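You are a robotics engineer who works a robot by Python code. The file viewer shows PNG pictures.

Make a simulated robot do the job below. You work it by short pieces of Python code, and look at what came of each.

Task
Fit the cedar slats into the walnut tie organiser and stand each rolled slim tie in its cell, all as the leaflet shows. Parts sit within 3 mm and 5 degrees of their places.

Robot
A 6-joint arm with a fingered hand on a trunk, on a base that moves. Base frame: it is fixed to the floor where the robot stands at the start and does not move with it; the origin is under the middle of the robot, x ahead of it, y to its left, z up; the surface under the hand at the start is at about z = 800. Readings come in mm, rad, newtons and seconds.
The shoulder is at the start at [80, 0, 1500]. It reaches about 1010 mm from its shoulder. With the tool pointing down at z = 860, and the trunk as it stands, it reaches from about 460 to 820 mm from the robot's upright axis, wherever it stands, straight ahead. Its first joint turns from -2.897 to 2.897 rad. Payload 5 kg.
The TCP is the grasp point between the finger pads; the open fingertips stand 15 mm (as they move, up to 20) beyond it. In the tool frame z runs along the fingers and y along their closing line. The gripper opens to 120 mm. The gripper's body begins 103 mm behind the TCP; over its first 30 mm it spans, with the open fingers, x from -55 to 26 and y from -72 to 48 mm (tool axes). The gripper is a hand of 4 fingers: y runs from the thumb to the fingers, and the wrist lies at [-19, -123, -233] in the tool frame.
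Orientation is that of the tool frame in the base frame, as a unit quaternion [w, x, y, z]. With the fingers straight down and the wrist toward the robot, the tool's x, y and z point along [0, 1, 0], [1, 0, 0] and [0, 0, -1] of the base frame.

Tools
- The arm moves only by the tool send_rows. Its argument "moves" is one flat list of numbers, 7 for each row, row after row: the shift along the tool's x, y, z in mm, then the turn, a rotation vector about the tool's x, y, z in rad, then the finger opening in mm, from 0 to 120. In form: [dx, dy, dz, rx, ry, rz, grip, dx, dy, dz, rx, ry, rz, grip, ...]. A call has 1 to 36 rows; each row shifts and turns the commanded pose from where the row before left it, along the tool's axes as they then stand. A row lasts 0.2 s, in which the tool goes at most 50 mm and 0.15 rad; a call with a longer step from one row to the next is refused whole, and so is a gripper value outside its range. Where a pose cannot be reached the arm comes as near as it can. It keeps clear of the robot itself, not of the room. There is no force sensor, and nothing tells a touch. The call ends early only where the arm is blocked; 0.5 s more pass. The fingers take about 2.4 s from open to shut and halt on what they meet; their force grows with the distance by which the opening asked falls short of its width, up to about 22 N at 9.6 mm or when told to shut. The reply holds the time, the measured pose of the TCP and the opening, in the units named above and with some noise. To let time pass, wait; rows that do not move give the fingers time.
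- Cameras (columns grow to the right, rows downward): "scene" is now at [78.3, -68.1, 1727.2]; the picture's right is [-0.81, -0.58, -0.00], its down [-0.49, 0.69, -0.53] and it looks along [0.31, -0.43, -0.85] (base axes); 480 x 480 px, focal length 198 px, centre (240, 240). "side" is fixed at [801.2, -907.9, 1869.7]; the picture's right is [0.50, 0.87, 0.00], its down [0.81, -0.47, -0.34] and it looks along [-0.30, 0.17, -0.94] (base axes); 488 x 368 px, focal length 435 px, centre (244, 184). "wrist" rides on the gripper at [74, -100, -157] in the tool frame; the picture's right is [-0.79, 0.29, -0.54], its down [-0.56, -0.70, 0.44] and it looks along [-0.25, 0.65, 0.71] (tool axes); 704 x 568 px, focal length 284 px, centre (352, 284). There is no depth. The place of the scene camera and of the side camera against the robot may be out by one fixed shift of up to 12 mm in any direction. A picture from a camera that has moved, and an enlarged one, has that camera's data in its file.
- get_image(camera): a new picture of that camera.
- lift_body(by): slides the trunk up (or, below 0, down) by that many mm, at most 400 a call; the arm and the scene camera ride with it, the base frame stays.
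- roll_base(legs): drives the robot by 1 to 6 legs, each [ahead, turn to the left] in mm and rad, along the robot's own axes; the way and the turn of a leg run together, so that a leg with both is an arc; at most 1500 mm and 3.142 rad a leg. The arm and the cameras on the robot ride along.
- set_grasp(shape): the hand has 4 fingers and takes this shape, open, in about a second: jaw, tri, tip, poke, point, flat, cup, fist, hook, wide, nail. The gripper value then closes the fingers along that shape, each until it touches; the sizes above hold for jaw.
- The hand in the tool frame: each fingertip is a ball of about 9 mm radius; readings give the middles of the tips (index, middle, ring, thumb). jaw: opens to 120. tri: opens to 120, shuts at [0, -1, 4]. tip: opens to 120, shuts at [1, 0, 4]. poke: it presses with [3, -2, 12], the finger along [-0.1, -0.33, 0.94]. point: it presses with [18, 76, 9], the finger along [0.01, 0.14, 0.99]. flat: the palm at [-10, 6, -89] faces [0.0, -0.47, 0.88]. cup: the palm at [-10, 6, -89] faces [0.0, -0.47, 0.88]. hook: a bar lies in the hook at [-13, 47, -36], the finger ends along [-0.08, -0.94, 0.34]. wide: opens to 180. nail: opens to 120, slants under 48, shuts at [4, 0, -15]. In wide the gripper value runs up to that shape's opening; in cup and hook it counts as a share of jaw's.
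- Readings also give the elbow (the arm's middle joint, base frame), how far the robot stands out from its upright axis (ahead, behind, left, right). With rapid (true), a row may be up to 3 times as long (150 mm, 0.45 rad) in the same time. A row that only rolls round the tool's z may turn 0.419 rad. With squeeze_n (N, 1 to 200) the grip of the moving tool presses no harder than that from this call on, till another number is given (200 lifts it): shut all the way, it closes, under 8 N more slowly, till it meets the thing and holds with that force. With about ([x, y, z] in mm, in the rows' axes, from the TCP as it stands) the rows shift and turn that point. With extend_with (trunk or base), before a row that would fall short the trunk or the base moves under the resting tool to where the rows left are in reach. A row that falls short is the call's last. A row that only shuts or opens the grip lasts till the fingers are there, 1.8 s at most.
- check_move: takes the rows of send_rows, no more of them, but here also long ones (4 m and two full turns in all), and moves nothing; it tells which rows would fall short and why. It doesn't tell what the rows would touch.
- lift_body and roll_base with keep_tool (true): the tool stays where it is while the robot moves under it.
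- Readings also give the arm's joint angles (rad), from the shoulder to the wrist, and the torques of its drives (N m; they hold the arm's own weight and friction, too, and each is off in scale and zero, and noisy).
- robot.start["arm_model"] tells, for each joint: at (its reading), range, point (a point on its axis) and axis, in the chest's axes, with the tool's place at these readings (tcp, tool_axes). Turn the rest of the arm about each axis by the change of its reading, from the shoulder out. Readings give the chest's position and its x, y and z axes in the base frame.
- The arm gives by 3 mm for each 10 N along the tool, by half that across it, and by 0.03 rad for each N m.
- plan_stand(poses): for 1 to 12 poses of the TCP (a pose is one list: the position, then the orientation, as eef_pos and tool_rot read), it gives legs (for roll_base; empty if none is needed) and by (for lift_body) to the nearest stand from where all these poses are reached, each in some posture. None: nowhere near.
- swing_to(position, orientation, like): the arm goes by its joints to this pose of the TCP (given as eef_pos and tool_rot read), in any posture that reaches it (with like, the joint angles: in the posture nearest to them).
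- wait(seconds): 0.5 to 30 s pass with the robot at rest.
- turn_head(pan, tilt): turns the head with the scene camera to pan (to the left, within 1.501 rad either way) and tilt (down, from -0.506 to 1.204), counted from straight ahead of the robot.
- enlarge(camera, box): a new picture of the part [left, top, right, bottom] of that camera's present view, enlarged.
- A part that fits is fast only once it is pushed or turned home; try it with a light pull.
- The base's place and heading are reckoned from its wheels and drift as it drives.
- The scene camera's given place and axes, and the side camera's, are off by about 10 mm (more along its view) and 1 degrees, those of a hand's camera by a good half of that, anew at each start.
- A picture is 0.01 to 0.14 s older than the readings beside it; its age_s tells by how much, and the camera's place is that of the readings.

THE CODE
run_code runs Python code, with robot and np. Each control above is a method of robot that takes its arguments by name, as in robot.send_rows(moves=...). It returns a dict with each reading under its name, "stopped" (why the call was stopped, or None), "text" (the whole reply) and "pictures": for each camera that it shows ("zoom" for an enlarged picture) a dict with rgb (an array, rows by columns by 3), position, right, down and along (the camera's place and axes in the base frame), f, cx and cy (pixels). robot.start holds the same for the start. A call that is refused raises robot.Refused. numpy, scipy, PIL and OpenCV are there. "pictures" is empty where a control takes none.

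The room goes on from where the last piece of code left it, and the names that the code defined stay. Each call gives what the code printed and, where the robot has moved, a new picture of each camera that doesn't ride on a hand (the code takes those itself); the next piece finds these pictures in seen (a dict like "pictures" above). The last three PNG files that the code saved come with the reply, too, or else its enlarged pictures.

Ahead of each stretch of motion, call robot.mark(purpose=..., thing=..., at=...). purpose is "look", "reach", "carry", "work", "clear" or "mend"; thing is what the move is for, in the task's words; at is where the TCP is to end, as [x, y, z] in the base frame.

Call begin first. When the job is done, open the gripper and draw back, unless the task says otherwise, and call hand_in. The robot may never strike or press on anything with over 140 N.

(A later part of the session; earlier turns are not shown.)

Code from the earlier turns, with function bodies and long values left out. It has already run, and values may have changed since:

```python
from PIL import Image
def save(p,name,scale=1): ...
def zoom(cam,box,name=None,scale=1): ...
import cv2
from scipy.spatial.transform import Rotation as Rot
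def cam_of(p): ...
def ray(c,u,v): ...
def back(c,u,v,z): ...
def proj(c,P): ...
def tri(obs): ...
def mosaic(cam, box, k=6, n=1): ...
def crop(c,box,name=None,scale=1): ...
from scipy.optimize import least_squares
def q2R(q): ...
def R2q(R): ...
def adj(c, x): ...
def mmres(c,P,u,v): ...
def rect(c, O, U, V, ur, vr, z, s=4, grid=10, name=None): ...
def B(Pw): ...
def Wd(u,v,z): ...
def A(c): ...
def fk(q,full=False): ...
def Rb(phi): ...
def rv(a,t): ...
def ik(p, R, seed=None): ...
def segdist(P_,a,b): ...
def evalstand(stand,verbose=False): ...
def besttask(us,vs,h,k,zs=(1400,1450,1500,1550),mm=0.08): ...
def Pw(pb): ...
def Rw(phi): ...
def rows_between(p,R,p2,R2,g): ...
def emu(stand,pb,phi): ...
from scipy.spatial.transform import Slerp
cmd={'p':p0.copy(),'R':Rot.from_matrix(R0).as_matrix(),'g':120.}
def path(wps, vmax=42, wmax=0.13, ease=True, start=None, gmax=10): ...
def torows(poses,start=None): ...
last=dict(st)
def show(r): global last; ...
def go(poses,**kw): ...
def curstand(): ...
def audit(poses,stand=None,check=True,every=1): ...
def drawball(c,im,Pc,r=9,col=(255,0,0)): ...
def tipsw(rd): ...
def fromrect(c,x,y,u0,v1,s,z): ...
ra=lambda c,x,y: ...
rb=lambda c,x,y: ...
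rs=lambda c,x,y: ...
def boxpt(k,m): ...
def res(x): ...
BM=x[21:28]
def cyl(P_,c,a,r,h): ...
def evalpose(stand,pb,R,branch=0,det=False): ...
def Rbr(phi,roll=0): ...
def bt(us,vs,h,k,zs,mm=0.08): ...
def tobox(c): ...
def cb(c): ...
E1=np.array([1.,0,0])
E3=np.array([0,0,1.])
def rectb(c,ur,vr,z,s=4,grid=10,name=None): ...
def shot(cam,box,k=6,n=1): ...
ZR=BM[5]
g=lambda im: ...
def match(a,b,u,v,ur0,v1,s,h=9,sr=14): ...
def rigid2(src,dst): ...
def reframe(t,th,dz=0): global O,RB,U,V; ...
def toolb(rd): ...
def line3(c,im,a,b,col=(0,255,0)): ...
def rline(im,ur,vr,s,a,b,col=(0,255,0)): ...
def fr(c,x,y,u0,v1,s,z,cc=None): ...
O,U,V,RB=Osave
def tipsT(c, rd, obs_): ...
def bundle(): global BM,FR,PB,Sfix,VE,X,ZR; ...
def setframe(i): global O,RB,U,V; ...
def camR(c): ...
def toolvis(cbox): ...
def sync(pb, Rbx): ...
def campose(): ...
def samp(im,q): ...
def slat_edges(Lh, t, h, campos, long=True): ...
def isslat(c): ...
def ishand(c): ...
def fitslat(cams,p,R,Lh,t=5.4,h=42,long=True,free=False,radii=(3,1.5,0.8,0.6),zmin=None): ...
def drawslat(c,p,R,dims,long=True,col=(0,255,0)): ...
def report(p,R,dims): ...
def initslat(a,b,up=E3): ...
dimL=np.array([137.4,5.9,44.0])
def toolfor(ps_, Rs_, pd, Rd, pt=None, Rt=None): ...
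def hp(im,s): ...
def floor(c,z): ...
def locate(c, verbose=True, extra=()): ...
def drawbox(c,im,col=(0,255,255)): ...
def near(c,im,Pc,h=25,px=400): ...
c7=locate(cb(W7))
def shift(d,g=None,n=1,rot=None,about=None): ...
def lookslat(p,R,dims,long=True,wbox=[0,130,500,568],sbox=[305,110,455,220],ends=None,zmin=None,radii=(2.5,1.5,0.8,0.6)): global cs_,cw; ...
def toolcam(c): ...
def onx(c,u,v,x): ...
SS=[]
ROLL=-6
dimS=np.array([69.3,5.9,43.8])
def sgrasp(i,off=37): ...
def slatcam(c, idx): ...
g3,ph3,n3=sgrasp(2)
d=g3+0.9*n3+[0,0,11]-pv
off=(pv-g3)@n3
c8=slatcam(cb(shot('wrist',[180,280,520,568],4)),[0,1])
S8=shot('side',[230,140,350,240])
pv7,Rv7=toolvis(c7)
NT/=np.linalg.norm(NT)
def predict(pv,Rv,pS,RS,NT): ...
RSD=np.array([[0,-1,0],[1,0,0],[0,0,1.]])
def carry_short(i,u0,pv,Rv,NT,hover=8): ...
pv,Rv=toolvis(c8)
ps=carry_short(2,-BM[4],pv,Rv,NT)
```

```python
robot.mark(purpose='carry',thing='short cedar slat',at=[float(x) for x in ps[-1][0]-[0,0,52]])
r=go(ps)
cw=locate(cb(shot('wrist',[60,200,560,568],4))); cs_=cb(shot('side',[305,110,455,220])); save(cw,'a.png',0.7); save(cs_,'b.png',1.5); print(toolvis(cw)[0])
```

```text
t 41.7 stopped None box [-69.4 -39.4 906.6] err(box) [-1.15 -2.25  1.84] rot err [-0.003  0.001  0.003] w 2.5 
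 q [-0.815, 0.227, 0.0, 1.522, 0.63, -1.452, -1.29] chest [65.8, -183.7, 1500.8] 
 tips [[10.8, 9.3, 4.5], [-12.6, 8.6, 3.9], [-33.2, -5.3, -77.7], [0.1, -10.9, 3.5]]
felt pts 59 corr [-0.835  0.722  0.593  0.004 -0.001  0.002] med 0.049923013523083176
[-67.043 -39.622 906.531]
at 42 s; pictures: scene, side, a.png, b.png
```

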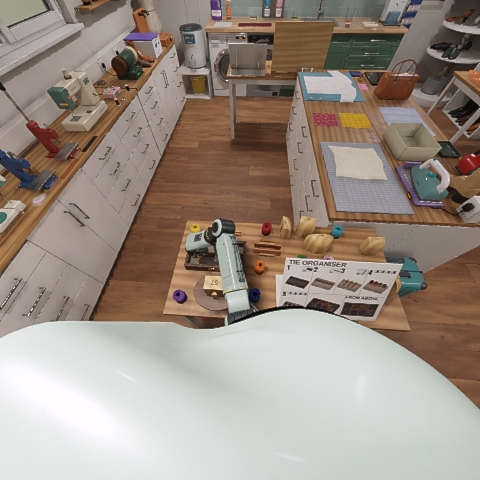

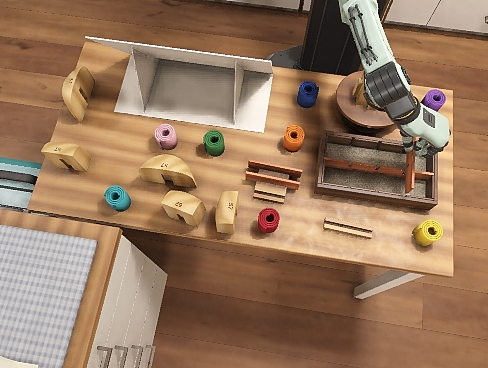

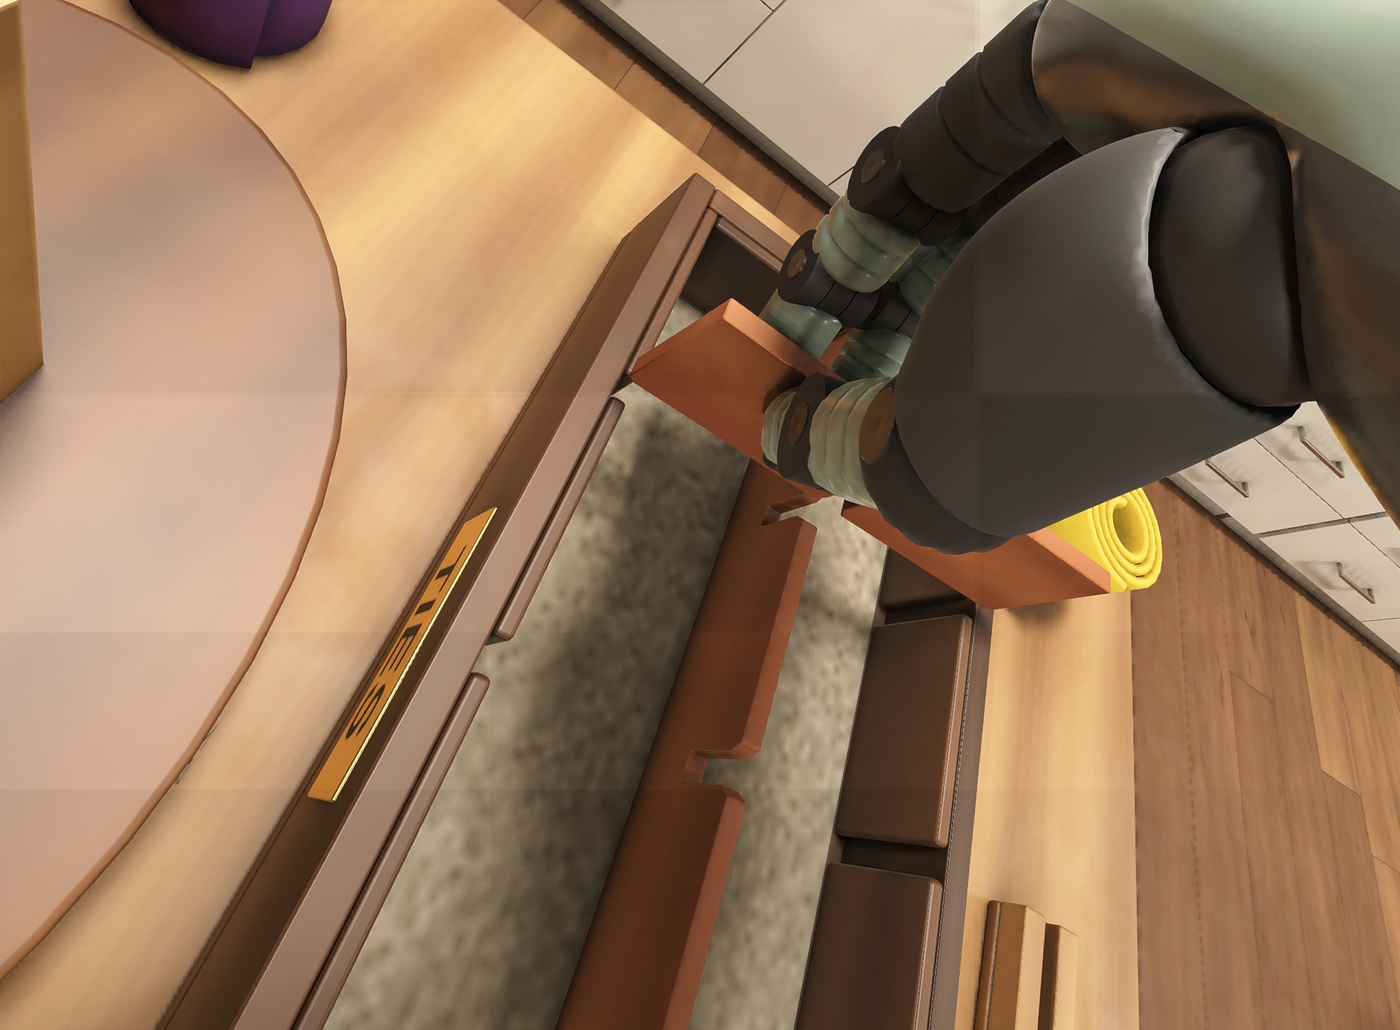

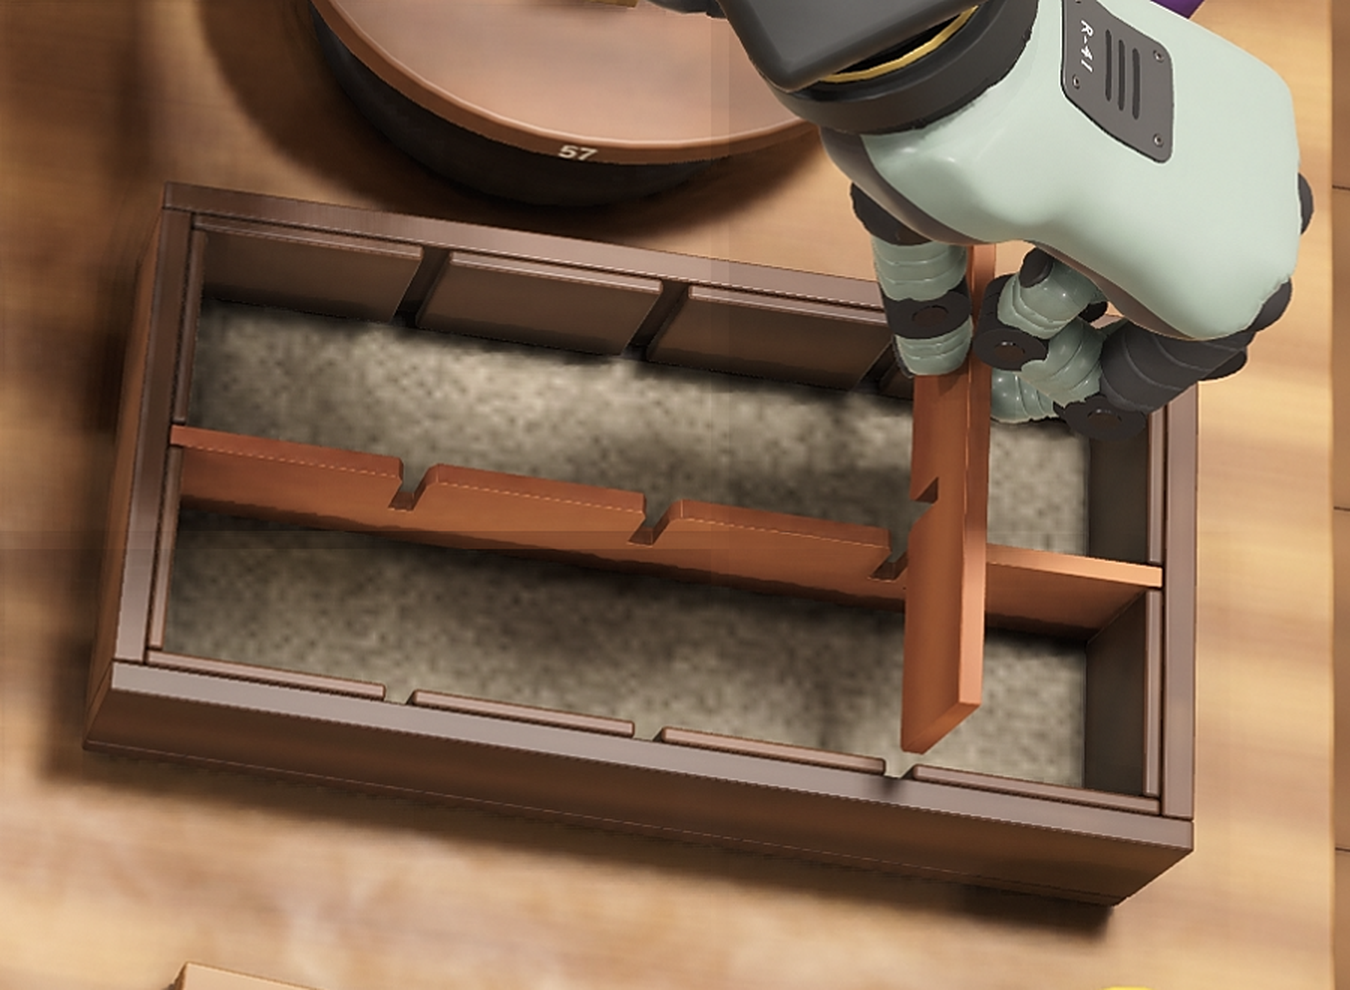

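```python
pLL,RLL,_=fitslat([cw,cs_],np.array([0,0,856.4]),np.eye(3),*dimL,zmin=830,radii=(1.5,0.8,0.6)); report(pLL,RLL,dimL)
pS,RS,d_=fitslat([cw,cs_],np.array([-67,-2.5,ZR+43.8+9.7]),RSD,*dimS,long=False); report(pS,RS,d_)
Image.fromarray(drawbox(cw,drawslat(cw,pS,RS,d_,False))[300:1100,750:1750]).save('a.png')
Image.fromarray(drawbox(cs_,drawslat(cs_,pS,RS,d_,False))[130:580,520:780]).resize((650,1125)).save('b.png')
```

```text
n [91, 214] med res 0.05212592128680939 dims [137.4     5.641  43.4  ]
top mid [  0.02   0.04 856.68] axis [1. 0. 0.] up [-0.    -0.015  1.   ]
 end -1 top [-137.38    0.03  856.68] bottom [-137.38    0.69  813.28]
 end 1 top [137.42   0.04 856.69] bottom [137.42   0.7  813.29]
n [167, 176] med res 0.06660041177370414 dims [69.299  5.899 43.8  ]
top mid [-67.98  -1.99 909.76] axis [-0.001  1.    -0.013] up [-0.005  0.013  1.   ]
 end -1 top [-67.88 -71.29 910.64] bottom [-67.65 -71.85 866.85]
 end 1 top [-68.08  67.3  908.87] bottom [-67.84  66.74 865.07]
at 42 s; pictures: a.png, b.png
```

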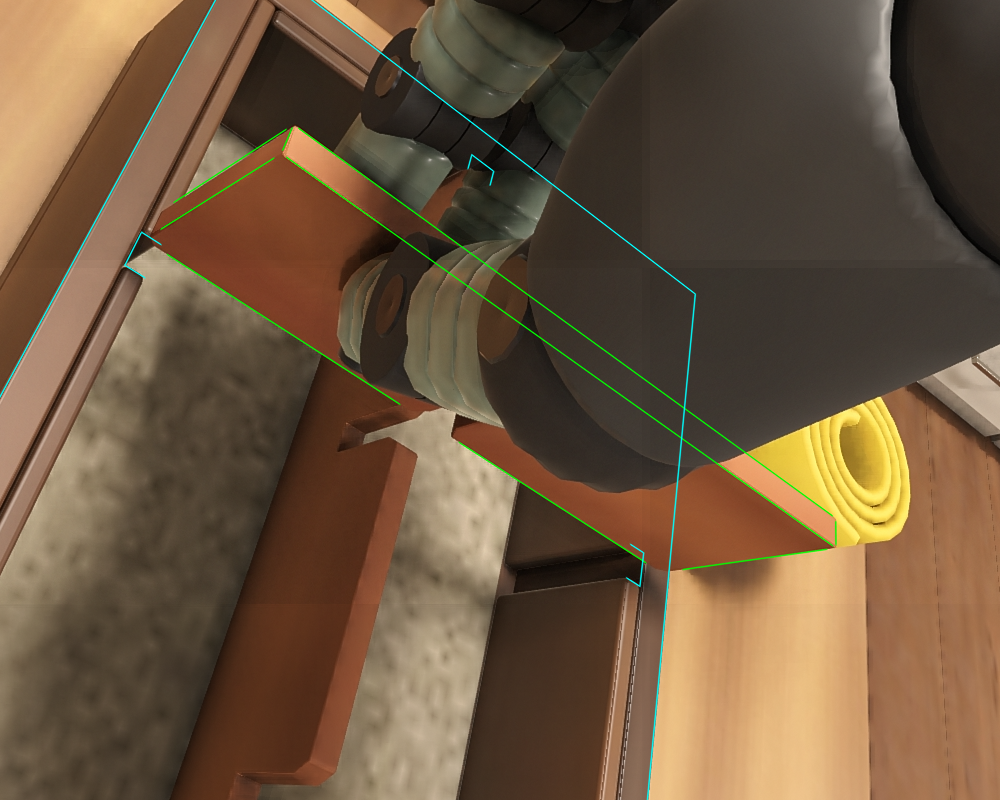

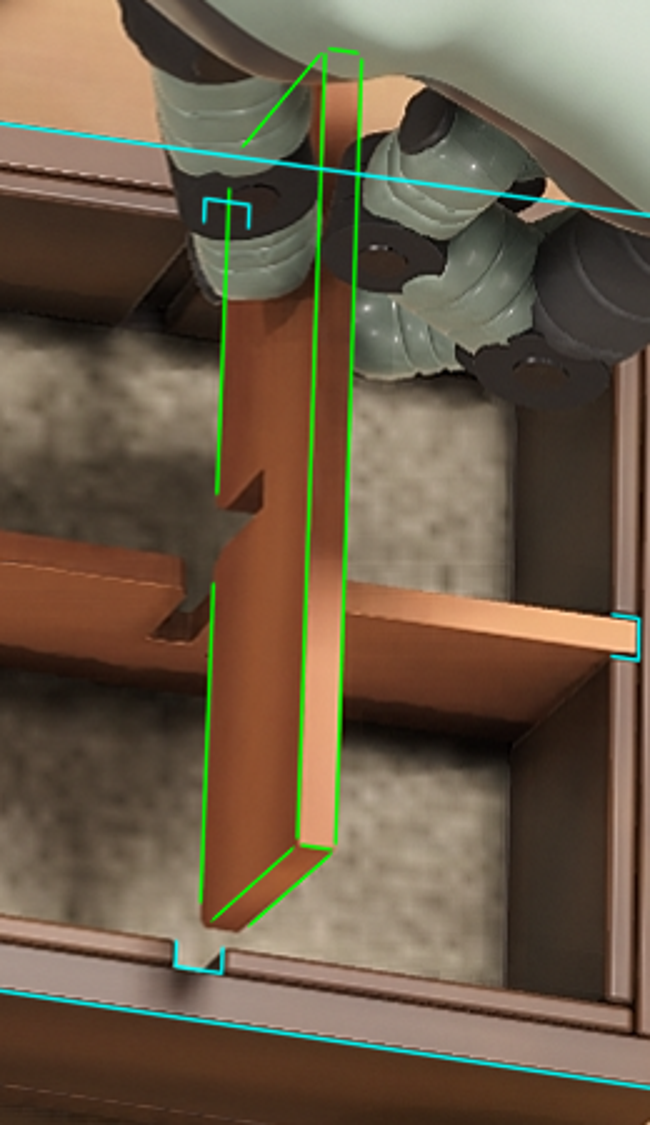

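```python
WB=[60,200,560,568]
def align(pS,RS,pd,Rd,n=2,g=0):
    pT,RT=toolfor(pS,RS,pd,Rd); sl=Slerp([0,1],Rot.from_matrix([cmd['R'],RT])); d=pT-cmd['p']; out=[]
    for i in range(1,n+1):
        f=i/n; fl=min(1,f*1.5); out.append((cmd['p']+d*[fl,fl,f],sl(fl).as_matrix(),g))
    return out
u0=-BM[4]
r=go(align(pS,RS,(u0,0,ZR+43.8+2),RSD))
pS,RS=lookslat((u0,0,ZR+43.8+2),RSD,dimS,False,WB)
```

```text
t 42.5 stopped None box [-68.4 -35.8 898.7] err(box) [-0.22 -0.72  2.16] rot err [-0.002  0.004  0.006] w 2.4 
 q [-0.808, 0.223, 0.0, 1.499, 0.641, -1.422, -1.319] chest [66.3, -183.7, 1500.8] 
 tips [[12.1, 8.6, 5.0], [-12.6, 8.6, 3.9], [-33.2, -5.3, -77.7], [0.1, -10.9, 3.5]]
felt pts 55 corr [-0.013  0.532  0.628  0.002 -0.004  0.   ] med 0.05019984984461667
n [168, 175] med res 0.06590395062448413 dims [69.299  5.899 43.8  ]
top mid [-67.75   0.46 902.03] axis [-0.007  1.    -0.004] up [0.005 0.004 1.   ]
 end -1 top [-67.27 -68.84 902.29] bottom [-67.5  -69.   858.49]
 end 1 top [-68.23  69.75 901.77] bottom [-68.46  69.59 857.98]
tool by vision [-66.87 -36.9  898.27] cmd [-68.23 -35.07 896.54]
at 43 s; pictures: scene, side, a.png
```

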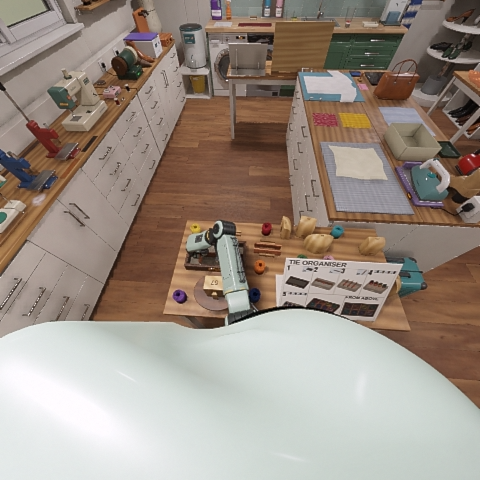

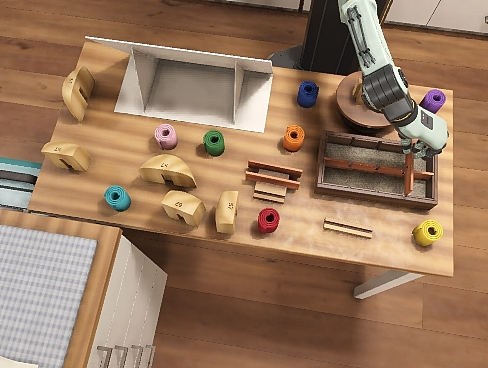

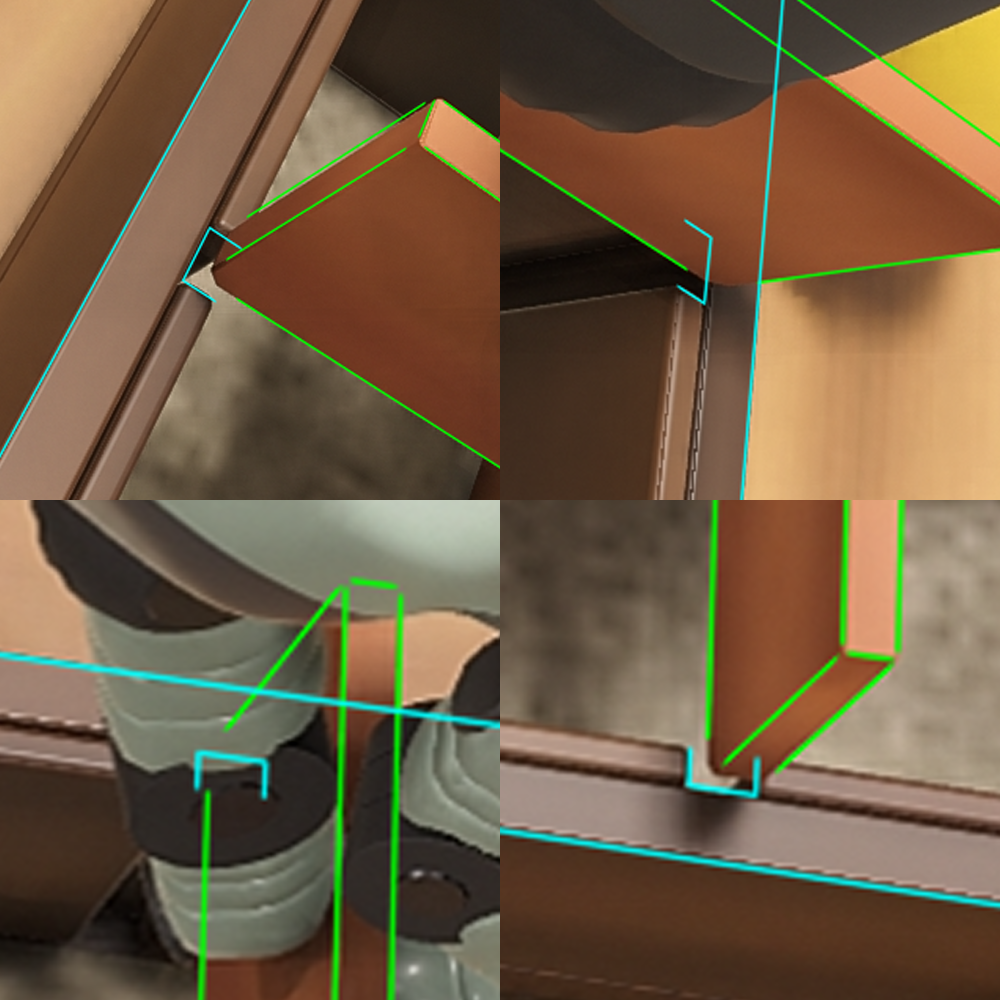

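```python
r=go(shift((0.05,-0.2,-2),rot=(0,0,-0.005),about=pS)+shift((0.05,-0.2,-6),rot=(0,0,-0.005),about=pS))
pS,RS=lookslat((u0,0,ZR+43.8-4),RSD,dimS,False,WB,zmin=857)
```

```text
t 43.2 stopped None box [-67.8 -37.2 891.6] err(box) [ 0.54 -1.94  1.06] rot err [-0.002  0.005  0.001] w 1.7 
 q [-0.81, 0.218, 0.0, 1.489, 0.639, -1.403, -1.319] chest [66.1, -183.6, 1500.8] 
 tips [[12.1, 8.6, 5.0], [-12.6, 8.6, 3.9], [-33.2, -5.3, -77.7], [0.1, -10.9, 3.5]]
felt pts 53 corr [-0.104  0.687 -0.056  0.002 -0.002  0.001] med 0.05370421428187582
n [114, 133] med res 0.08761366716825776 dims [69.299  5.899 43.8  ]
top mid [-67.34  -0.29 895.38] axis [-0.001  1.    -0.006] up [0.005 0.006 1.   ]
 end -1 top [-67.28 -69.59 895.81] bottom [-67.51 -69.86 852.01]
 end 1 top [-67.4   69.01 894.94] bottom [-67.63  68.73 851.14]
tool by vision [-66.75 -37.82 891.78] cmd [-68.35 -35.27 890.54]
at 43 s; pictures: scene, side, a.png
```

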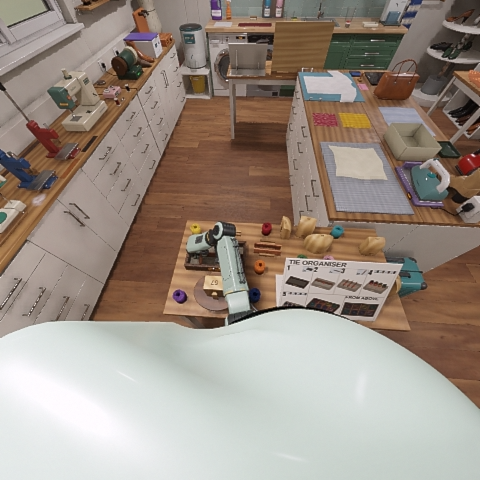

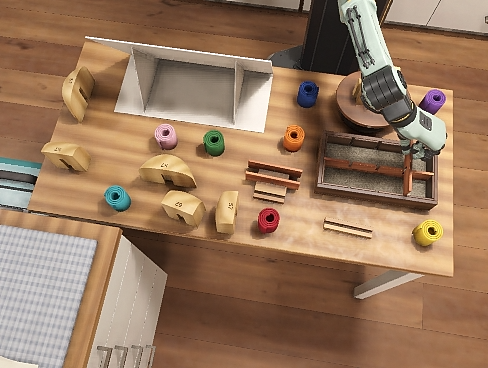

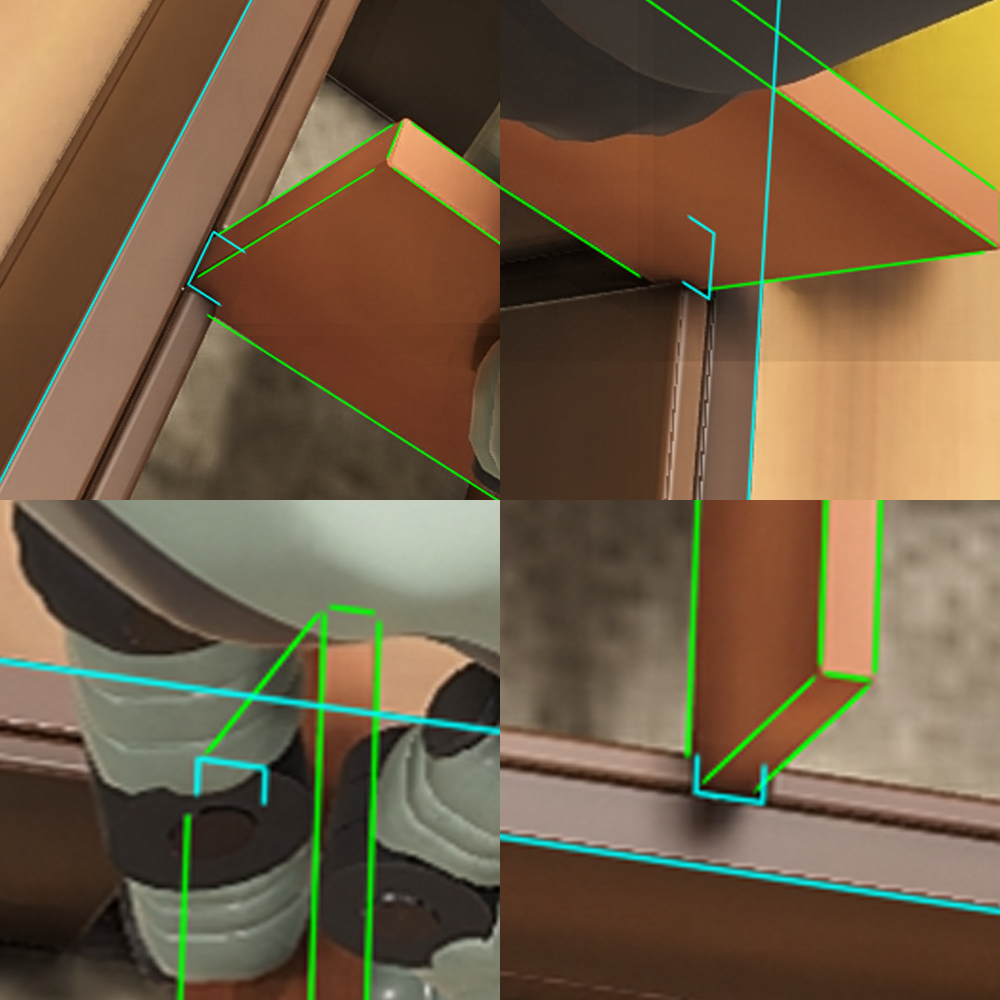

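```python
ps=[shift((-0.4*min(1,z/10),0.45*min(1,z/10),-z),rot=(0.004*min(1,z/10),0,0),about=pS)[0] for z in(4,10,16,22,28,34,38,pS[2]-856.6+0.8)]
print(evalpose(curstand(),B(ps[-1][0]),RB.T@ps[-1][1])[2])
r=go(ps)
pS,RS=lookslat((u0,0,856.7),RSD,dimS,False,WB,zmin=830); save(cw,'b.png',0.6)
```

```text
25.860653314600427
t 45.0 stopped None box [-67.8 -37.4 851.3] err(box) [ 0.99 -2.63  0.48] rot err [-0.004  0.004  0.001] w 2.0 
 q [-0.81, 0.22, 0.0, 1.37, 0.656, -1.309, -1.395] chest [66.1, -183.7, 1500.8] 
 tips [[12.1, 8.6, 5.0], [-12.6, 8.6, 3.9], [-33.2, -5.3, -77.7], [-0.3, -10.4, 3.8]]
felt pts 32 corr [ 0.745  0.405  1.084  0.    -0.001  0.001] med 0.06332361383963295
n [77, 107] med res 0.08406033358652099 dims [69.3    5.899 43.8  ]
top mid [-67.52  -0.57 856.46] axis [-0.002  1.    -0.   ] up [0.068 0.    0.998]
 end -1 top [-67.41 -69.87 856.47] bottom [-70.4  -69.88 812.77]
 end 1 top [-67.64  68.73 856.45] bottom [-70.64  68.72 812.75]
tool by vision [-66.9  -38.04 852.32] cmd [-68.75 -34.8  850.82]
at 45 s; pictures: scene, side, a.png, b.png
```

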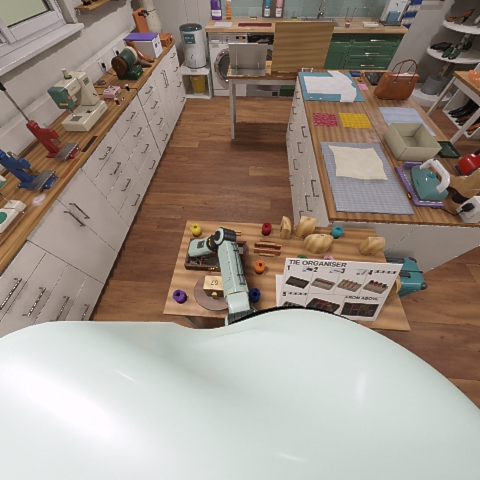

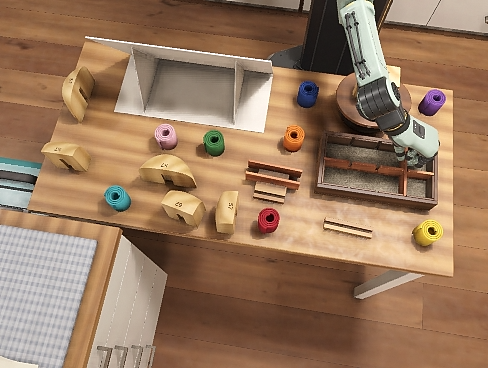

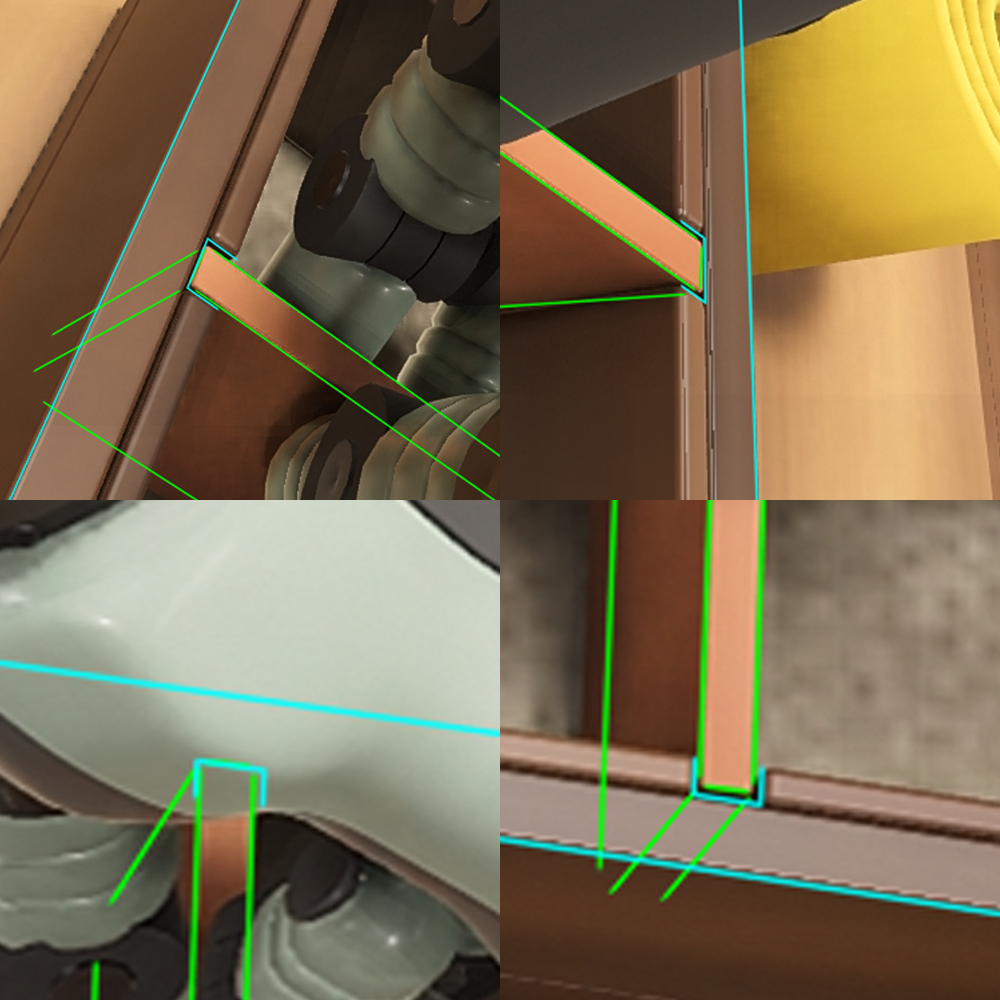

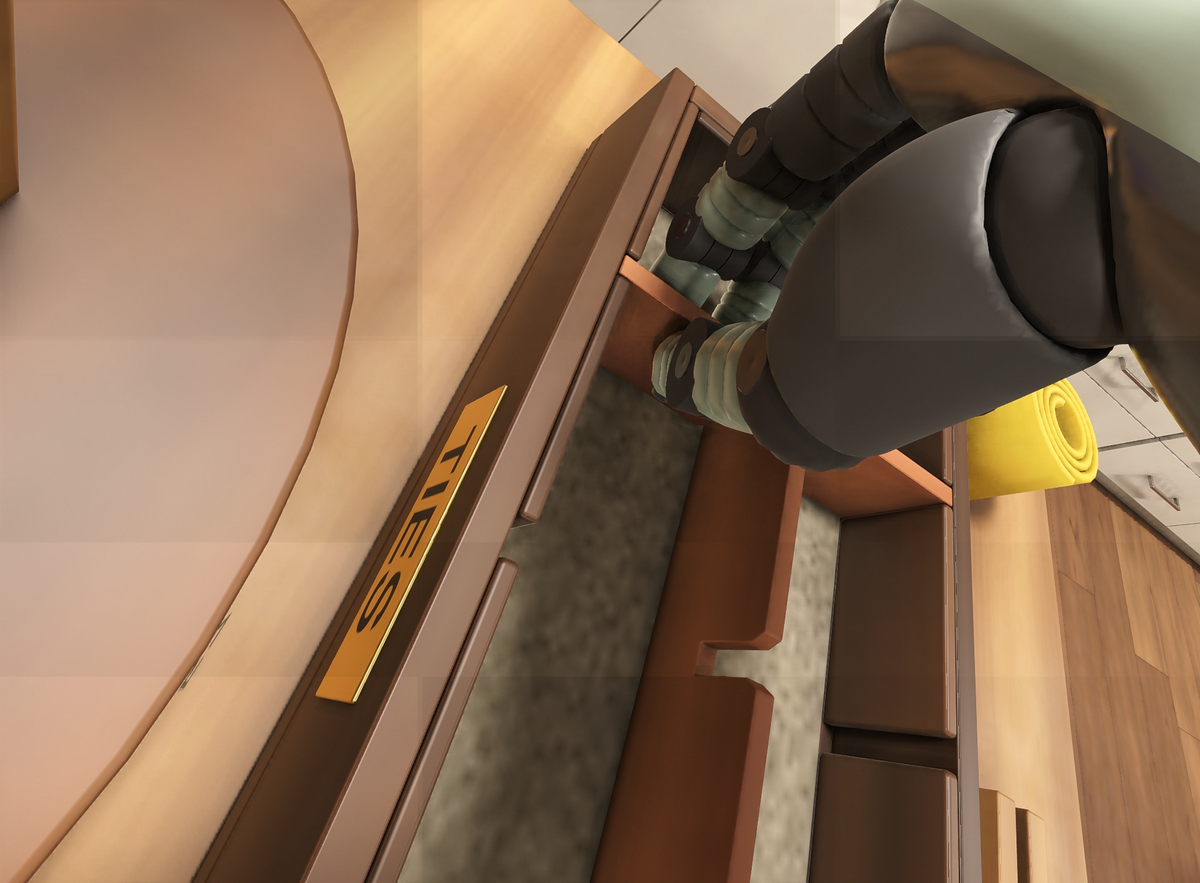

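```python
def to_rack(i):
    g_,ph,n_=sgrasp(i); Rp=RB@Rbr(ph,ROLL); p1=B(cmd['p'])
    up=shift((0,0,0),g=12)+shift((0,0,6),g=12)+shift((0,0,20),g=12)
    st_={'p':up[-1][0],'R':up[-1][1],'g':12}
    Rm=Slerp([0,1],Rot.from_matrix([cmd['R'],Rp])); mix=lambda f,z: Pw(np.r_[p1[:2]+(g_[:2]-p1[:2])*f,z])
    ps=path([(mix(0.05,890),Rm(0.06).as_matrix(),12),(mix(0.5,897),Rm(0.6).as_matrix(),12),(mix(0.93,886),Rp,12),(Pw(g_+0.3*n_+[0,0,16]),Rp,12)],vmax=36,wmax=0.14,start=st_)
    return up,ps,g_,n_
up,ps,g2,n2=to_rack(1); audit(up+ps,every=2)
robot.mark(purpose='clear',thing='short cedar slat',at=[float(x) for x in up[-1][0]])
r=go(up)
robot.mark(purpose='reach',thing='short cedar slat',at=[float(x) for x in Pw(g2)])
r=go(ps)
c8=slatcam(cb(shot('wrist',[180,280,520,568],4)),[0,1]); pv=toolvis(c8)[0]; print(pv,'off',(pv-g2),(pv-g2)@n2)
im=c8['rgb'].copy()
for p_,R_ in SS[:2]:
    for a,b in slat_edges(*dimS,R_.T@(c8['position']-p_),False): line3(c8,im,p_+R_@a,p_+R_@b)
Image.fromarray(drawbox(c8,im)).resize((1088,921)).save('a.png')
```

```text
(array([-69., -35., 851.]), (array([-0.81,  0.22,  0.  ,  1.36,  0.65, -1.3 , -1.4 ]), 26))
(array([-69., -35., 871.]), (array([-0.81,  0.22,  0.  ,  1.42,  0.64, -1.35, -1.36]), 41))
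(array([-40., -24., 892.]), (array([-0.77,  0.17,  0.  ,  1.55,  0.58, -1.33, -1.18]), 58))
(array([ -0.,  -9., 895.]), (array([-0.72,  0.12,  0.  ,  1.63,  0.48, -1.25, -0.97]), 61))
(array([ 40.,   6., 897.]), (array([-0.68,  0.09,  0.  ,  1.68,  0.35, -1.18, -0.73]), 67))
(array([ 85.,  22., 897.]), (array([-0.65,  0.08,  0.  ,  1.69,  0.21, -1.13, -0.49]), 77))
(array([138.,  42., 895.]), (array([-0.6 ,  0.1 ,  0.  ,  1.66,  0.06, -1.1 , -0.25]), 90))
(array([192.,  62., 888.]), (array([-0.55,  0.14,  0.  ,  1.59, -0.1 , -1.09, -0.01]), 75))
(array([221.,  73., 863.]), (array([-0.5 ,  0.18,  0.  ,  1.48, -0.11, -1.01,  0.  ]), 53))
every row is in reach
fingertips at the last pose, as now bent (base frame): [[532.0, -642.0, 857.0], [517.0, -661.0, 861.0], [498.0, -660.0, 944.0], [510.0, -638.0, 860.0]]
t 46.9 stopped None box [-67.1 -38.1 872.3] err(box) [ 1.63 -3.26  1.48] rot err [-0.006  0.005  0.001] w 11.6 
 q [-0.81, 0.215, 0.0, 1.433, 0.646, -1.356, -1.356] chest [66.1, -183.6, 1500.8] 
 tips [[10.8, 15.4, 4.4], [-11.4, 15.6, 5.1], [-32.7, -8.6, -66.5], [0.4, -15.9, 3.3]]
t 50.2 stopped None box [221.1  72.2 864.4] err(box) [-0.15 -1.2   1.3 ] rot err [0.    0.002 0.006] w 11.6 
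 q [-0.497, 0.173, 0.0, 1.487, -0.099, -1.012, -0.009] chest [66.0, -183.4, 1500.8] 
 tips [[10.8, 15.4, 4.4], [-11.4, 15.6, 5.1], [-33.5, -8.7, -64.9], [0.4, -15.9, 3.3]]
edge pts 207 corr [-1.201 -0.776 -0.843 -0.001  0.001  0.003] med 0.054323367376683245
[221.754  72.444 863.922] off [ 0.535 -0.657 16.822] -0.6238265168576987
at 50 s; pictures: scene, side, a.png
```

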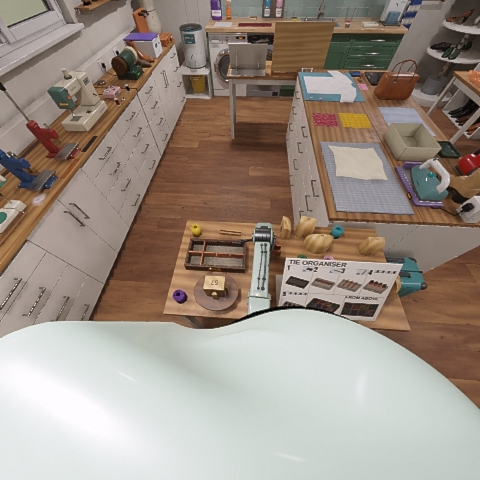

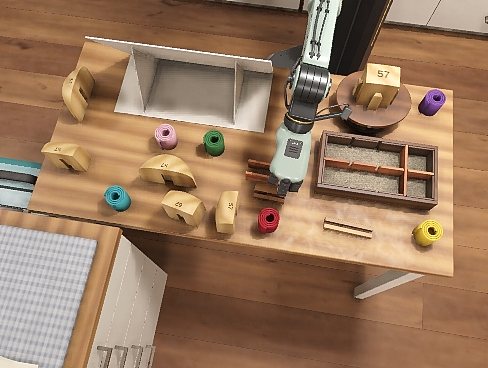

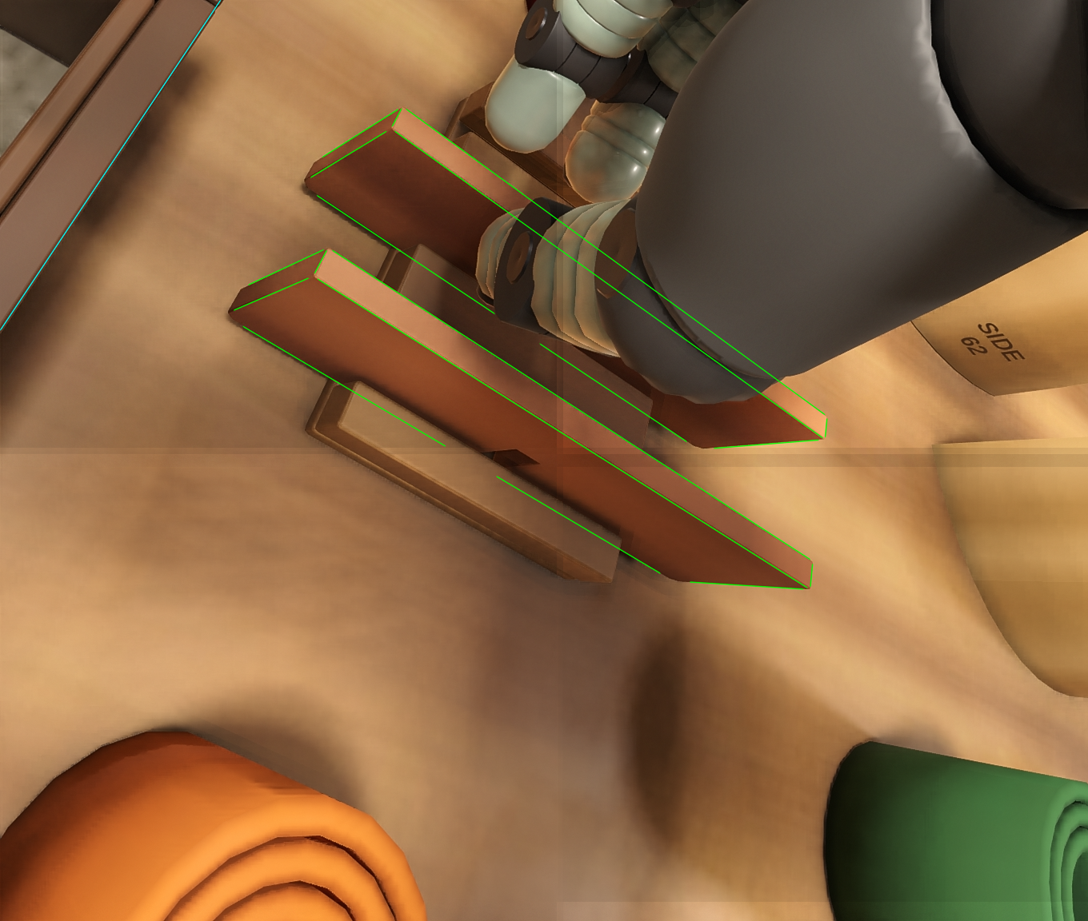

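```python
def pinch_short(g_,n_,pv,idx,want=0.5):
    d=g_+want*n_-pv
    r=go(shift(d*[0.8,0.8,0.4])+shift(d*[1,1,0.78])+shift(d))
    c8=slatcam(cb(shot('wrist',[180,280,520,568],4)),idx); pv=toolvis(c8)[0]; off=(pv-g_)@n_; print(pv,'off',(pv-g_),off)
    if abs(off)<2: r=go(shift((0,0,0),g=0),squeeze_n=15)
    save(shot('wrist',[180,280,520,568],3),'a.png')
    return toolvis(c8)
pv,Rv=pinch_short(g2,n2,pv,[0,1])
```

```text
t 51.0 stopped None box [219.9  75.2 846.7] err(box) [-0.81  0.69  0.42] rot err [0.002 0.001 0.007] w 11.6 
 q [-0.501, 0.18, 0.0, 1.429, -0.105, -0.962, 0.002] chest [66.0, -183.8, 1500.8] 
 tips [[10.8, 15.4, 4.4], [-11.4, 15.6, 5.1], [-33.5, -8.7, -64.9], [0.4, -15.9, 3.3]]
edge pts 167 corr [0.693 1.985 2.18  0.01  0.    0.004] med 0.09004764257367769
[223.496  74.63  846.499] off [ 2.277  1.529 -0.601] 1.6615276146299172
t 52.3 stopped None box [219.8  75.  846.7] err(box) [-0.9   0.48  0.42] rot err [0.002 0.001 0.007] w 0.2 
 q [-0.501, 0.178, 0.0, 1.431, -0.105, -0.962, 0.002] chest [66.1, -183.7, 1500.8] 
 tips [[12.1, 8.0, 4.8], [-11.6, 8.7, 4.7], [-33.1, -8.8, -72.4], [0.3, -11.0, 2.8]]
at 52 s; pictures: scene, side, a.png
```

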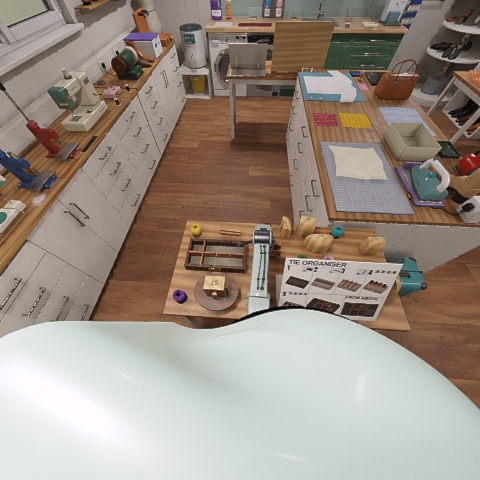

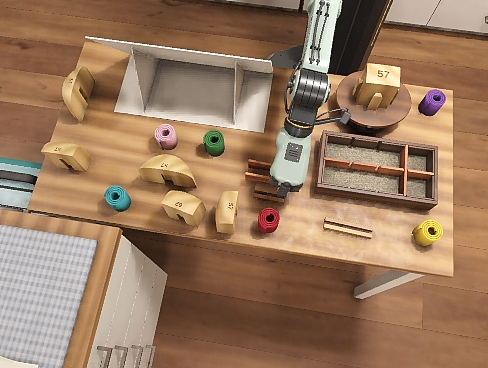

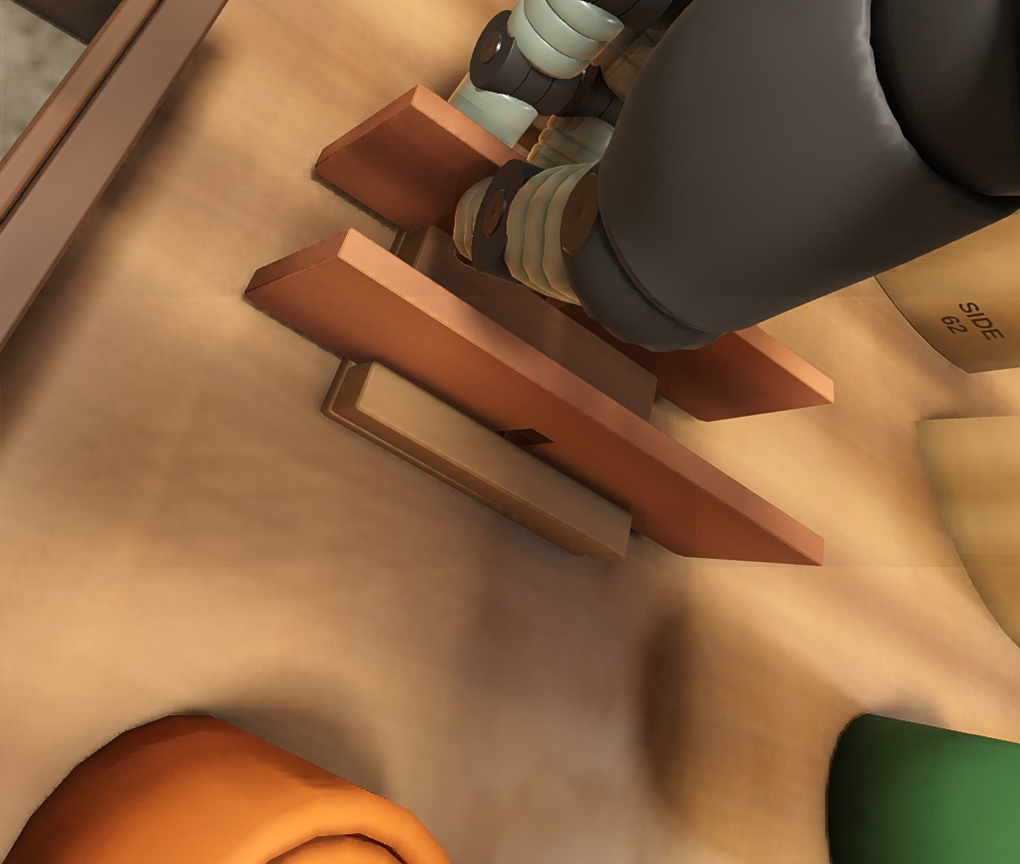

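```python
def carry_short(i,u0,pv,Rv,NT,hover=6,bias=(0,1.6,-1.0),pitch=0.008):
    sync(pv,Rv)
    pS,RS=predict(pv,Rv,*SS[i],NT)
    pT,RT=toolfor(pS,RS,np.array((u0,0,ZR+43.8+hover))+bias,rv(E1,pitch)@RSD)
    Rm=Slerp([0,1],Rot.from_matrix([cmd['R'],RT])); t=B(pT)
    mix=lambda f,z: Pw(np.r_[pv[:2]+(t[:2]-pv[:2])*f,z])
    up=[(cmd['p']+[0,0,z],cmd['R'],0) for z in(4,12,24)]
    st_={'p':up[-1][0],'R':up[-1][1],'g':0}
    return up+path([(mix(0.0,900),cmd['R'],0),(mix(0.18,920),Rm(0.05).as_matrix(),0),(mix(0.6,923),Rm(0.5).as_matrix(),0),(mix(0.97,918),Rm(0.97).as_matrix(),0),(pT,RT,0)],vmax=32,wmax=0.135,start=st_)
pc,Rc_=campose(); print(pc,toolb(last)[0])
pv=np.array([220.6,74.8,846.8]); Rv=Rot.from_matrix([Rc_,toolb(last)[1]]).mean().as_matrix()
ps=carry_short(1,0,pv,Rv,NT); audit(ps,every=2)
robot.mark(purpose='carry',thing='short cedar slat',at=[float(x) for x in ps[-1][0]-[0,0,49]])
r=go(ps)
pS,RS=lookslat((0,0,ZR+43.8+6.5),RSD,dimS,False,WB)
```

```text
[222.068  72.666 847.904] [219.832  75.041 846.7  ]
(array([221.,  75., 851.]), (array([-0.5 ,  0.18,  0.  ,  1.44, -0.1 , -0.97, -0.  ]), 51))
(array([221.,  75., 871.]), (array([-0.5 ,  0.18,  0.  ,  1.5 , -0.1 , -1.03, -0.01]), 55))
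(array([211.,  70., 911.]), (array([-0.51,  0.17,  0.  ,  1.63, -0.08, -1.14, -0.04]), 74))
(array([164.,  47., 921.]), (array([-0.57,  0.11,  0.  ,  1.73, -0.02, -1.18, -0.14]), 94))
(array([130.,  29., 922.]), (array([-0.58,  0.09,  0.  ,  1.76,  0.15, -1.2 , -0.4 ]), 94))
(array([ 99.,  14., 923.]), (array([-0.58,  0.08,  0.  ,  1.76,  0.31, -1.25, -0.65]), 97))
(array([ 69.,  -1., 923.]), (array([-0.59,  0.1 ,  0.  ,  1.74,  0.44, -1.32, -0.88]), 93))
(array([ 40., -15., 922.]), (array([-0.62,  0.13,  0.  ,  1.7 ,  0.55, -1.41, -1.09]), 91))
(array([ 13., -29., 919.]), (array([-0.65,  0.17,  0.  ,  1.64,  0.63, -1.51, -1.28]), 90))
(array([ -2., -36., 901.]), (array([-0.67,  0.19,  0.  ,  1.55,  0.66, -1.52, -1.41]), 74))
every row is in reach
fingertips at the last pose, as now bent (base frame): [[569.0, -389.0, 895.0], [587.0, -404.0, 898.0], [584.0, -428.0, 976.0], [565.0, -411.0, 898.0]]
t 56.5 stopped None box [ -1.2 -36.5 901.8] err(box) [ 0.27 -0.38  0.71] rot err [-0.004 -0.003  0.   ] w 0.2 
 q [-0.675, 0.192, 0.0, 1.557, 0.658, -1.527, -1.401] chest [66.2, -183.8, 1500.8] 
 tips [[12.1, 8.0, 4.8], [-11.6, 8.7, 4.7], [-33.4, -4.6, -78.5], [0.3, -11.0, 2.8]]
felt pts 60 corr [ 0.012  1.982  0.094  0.002 -0.001  0.001] med 0.066927262161928
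n [162, 174] med res 0.06932223187238185 dims [69.299  5.899 43.8  ]
top mid [ -0.23   0.24 905.08] axis [-0.003  1.    -0.002] up [-0.025  0.001  1.   ]
 end -1 top [ -0.06 -69.06 905.18] bottom [  1.05 -69.12 861.39]
 end 1 top [ -0.41  69.54 904.98] bottom [  0.71  69.48 861.19]
tool by vision [ -0.41 -37.46 901.57] cmd [ -1.5  -36.08 901.09]
at 57 s; pictures: scene, side, a.png
```

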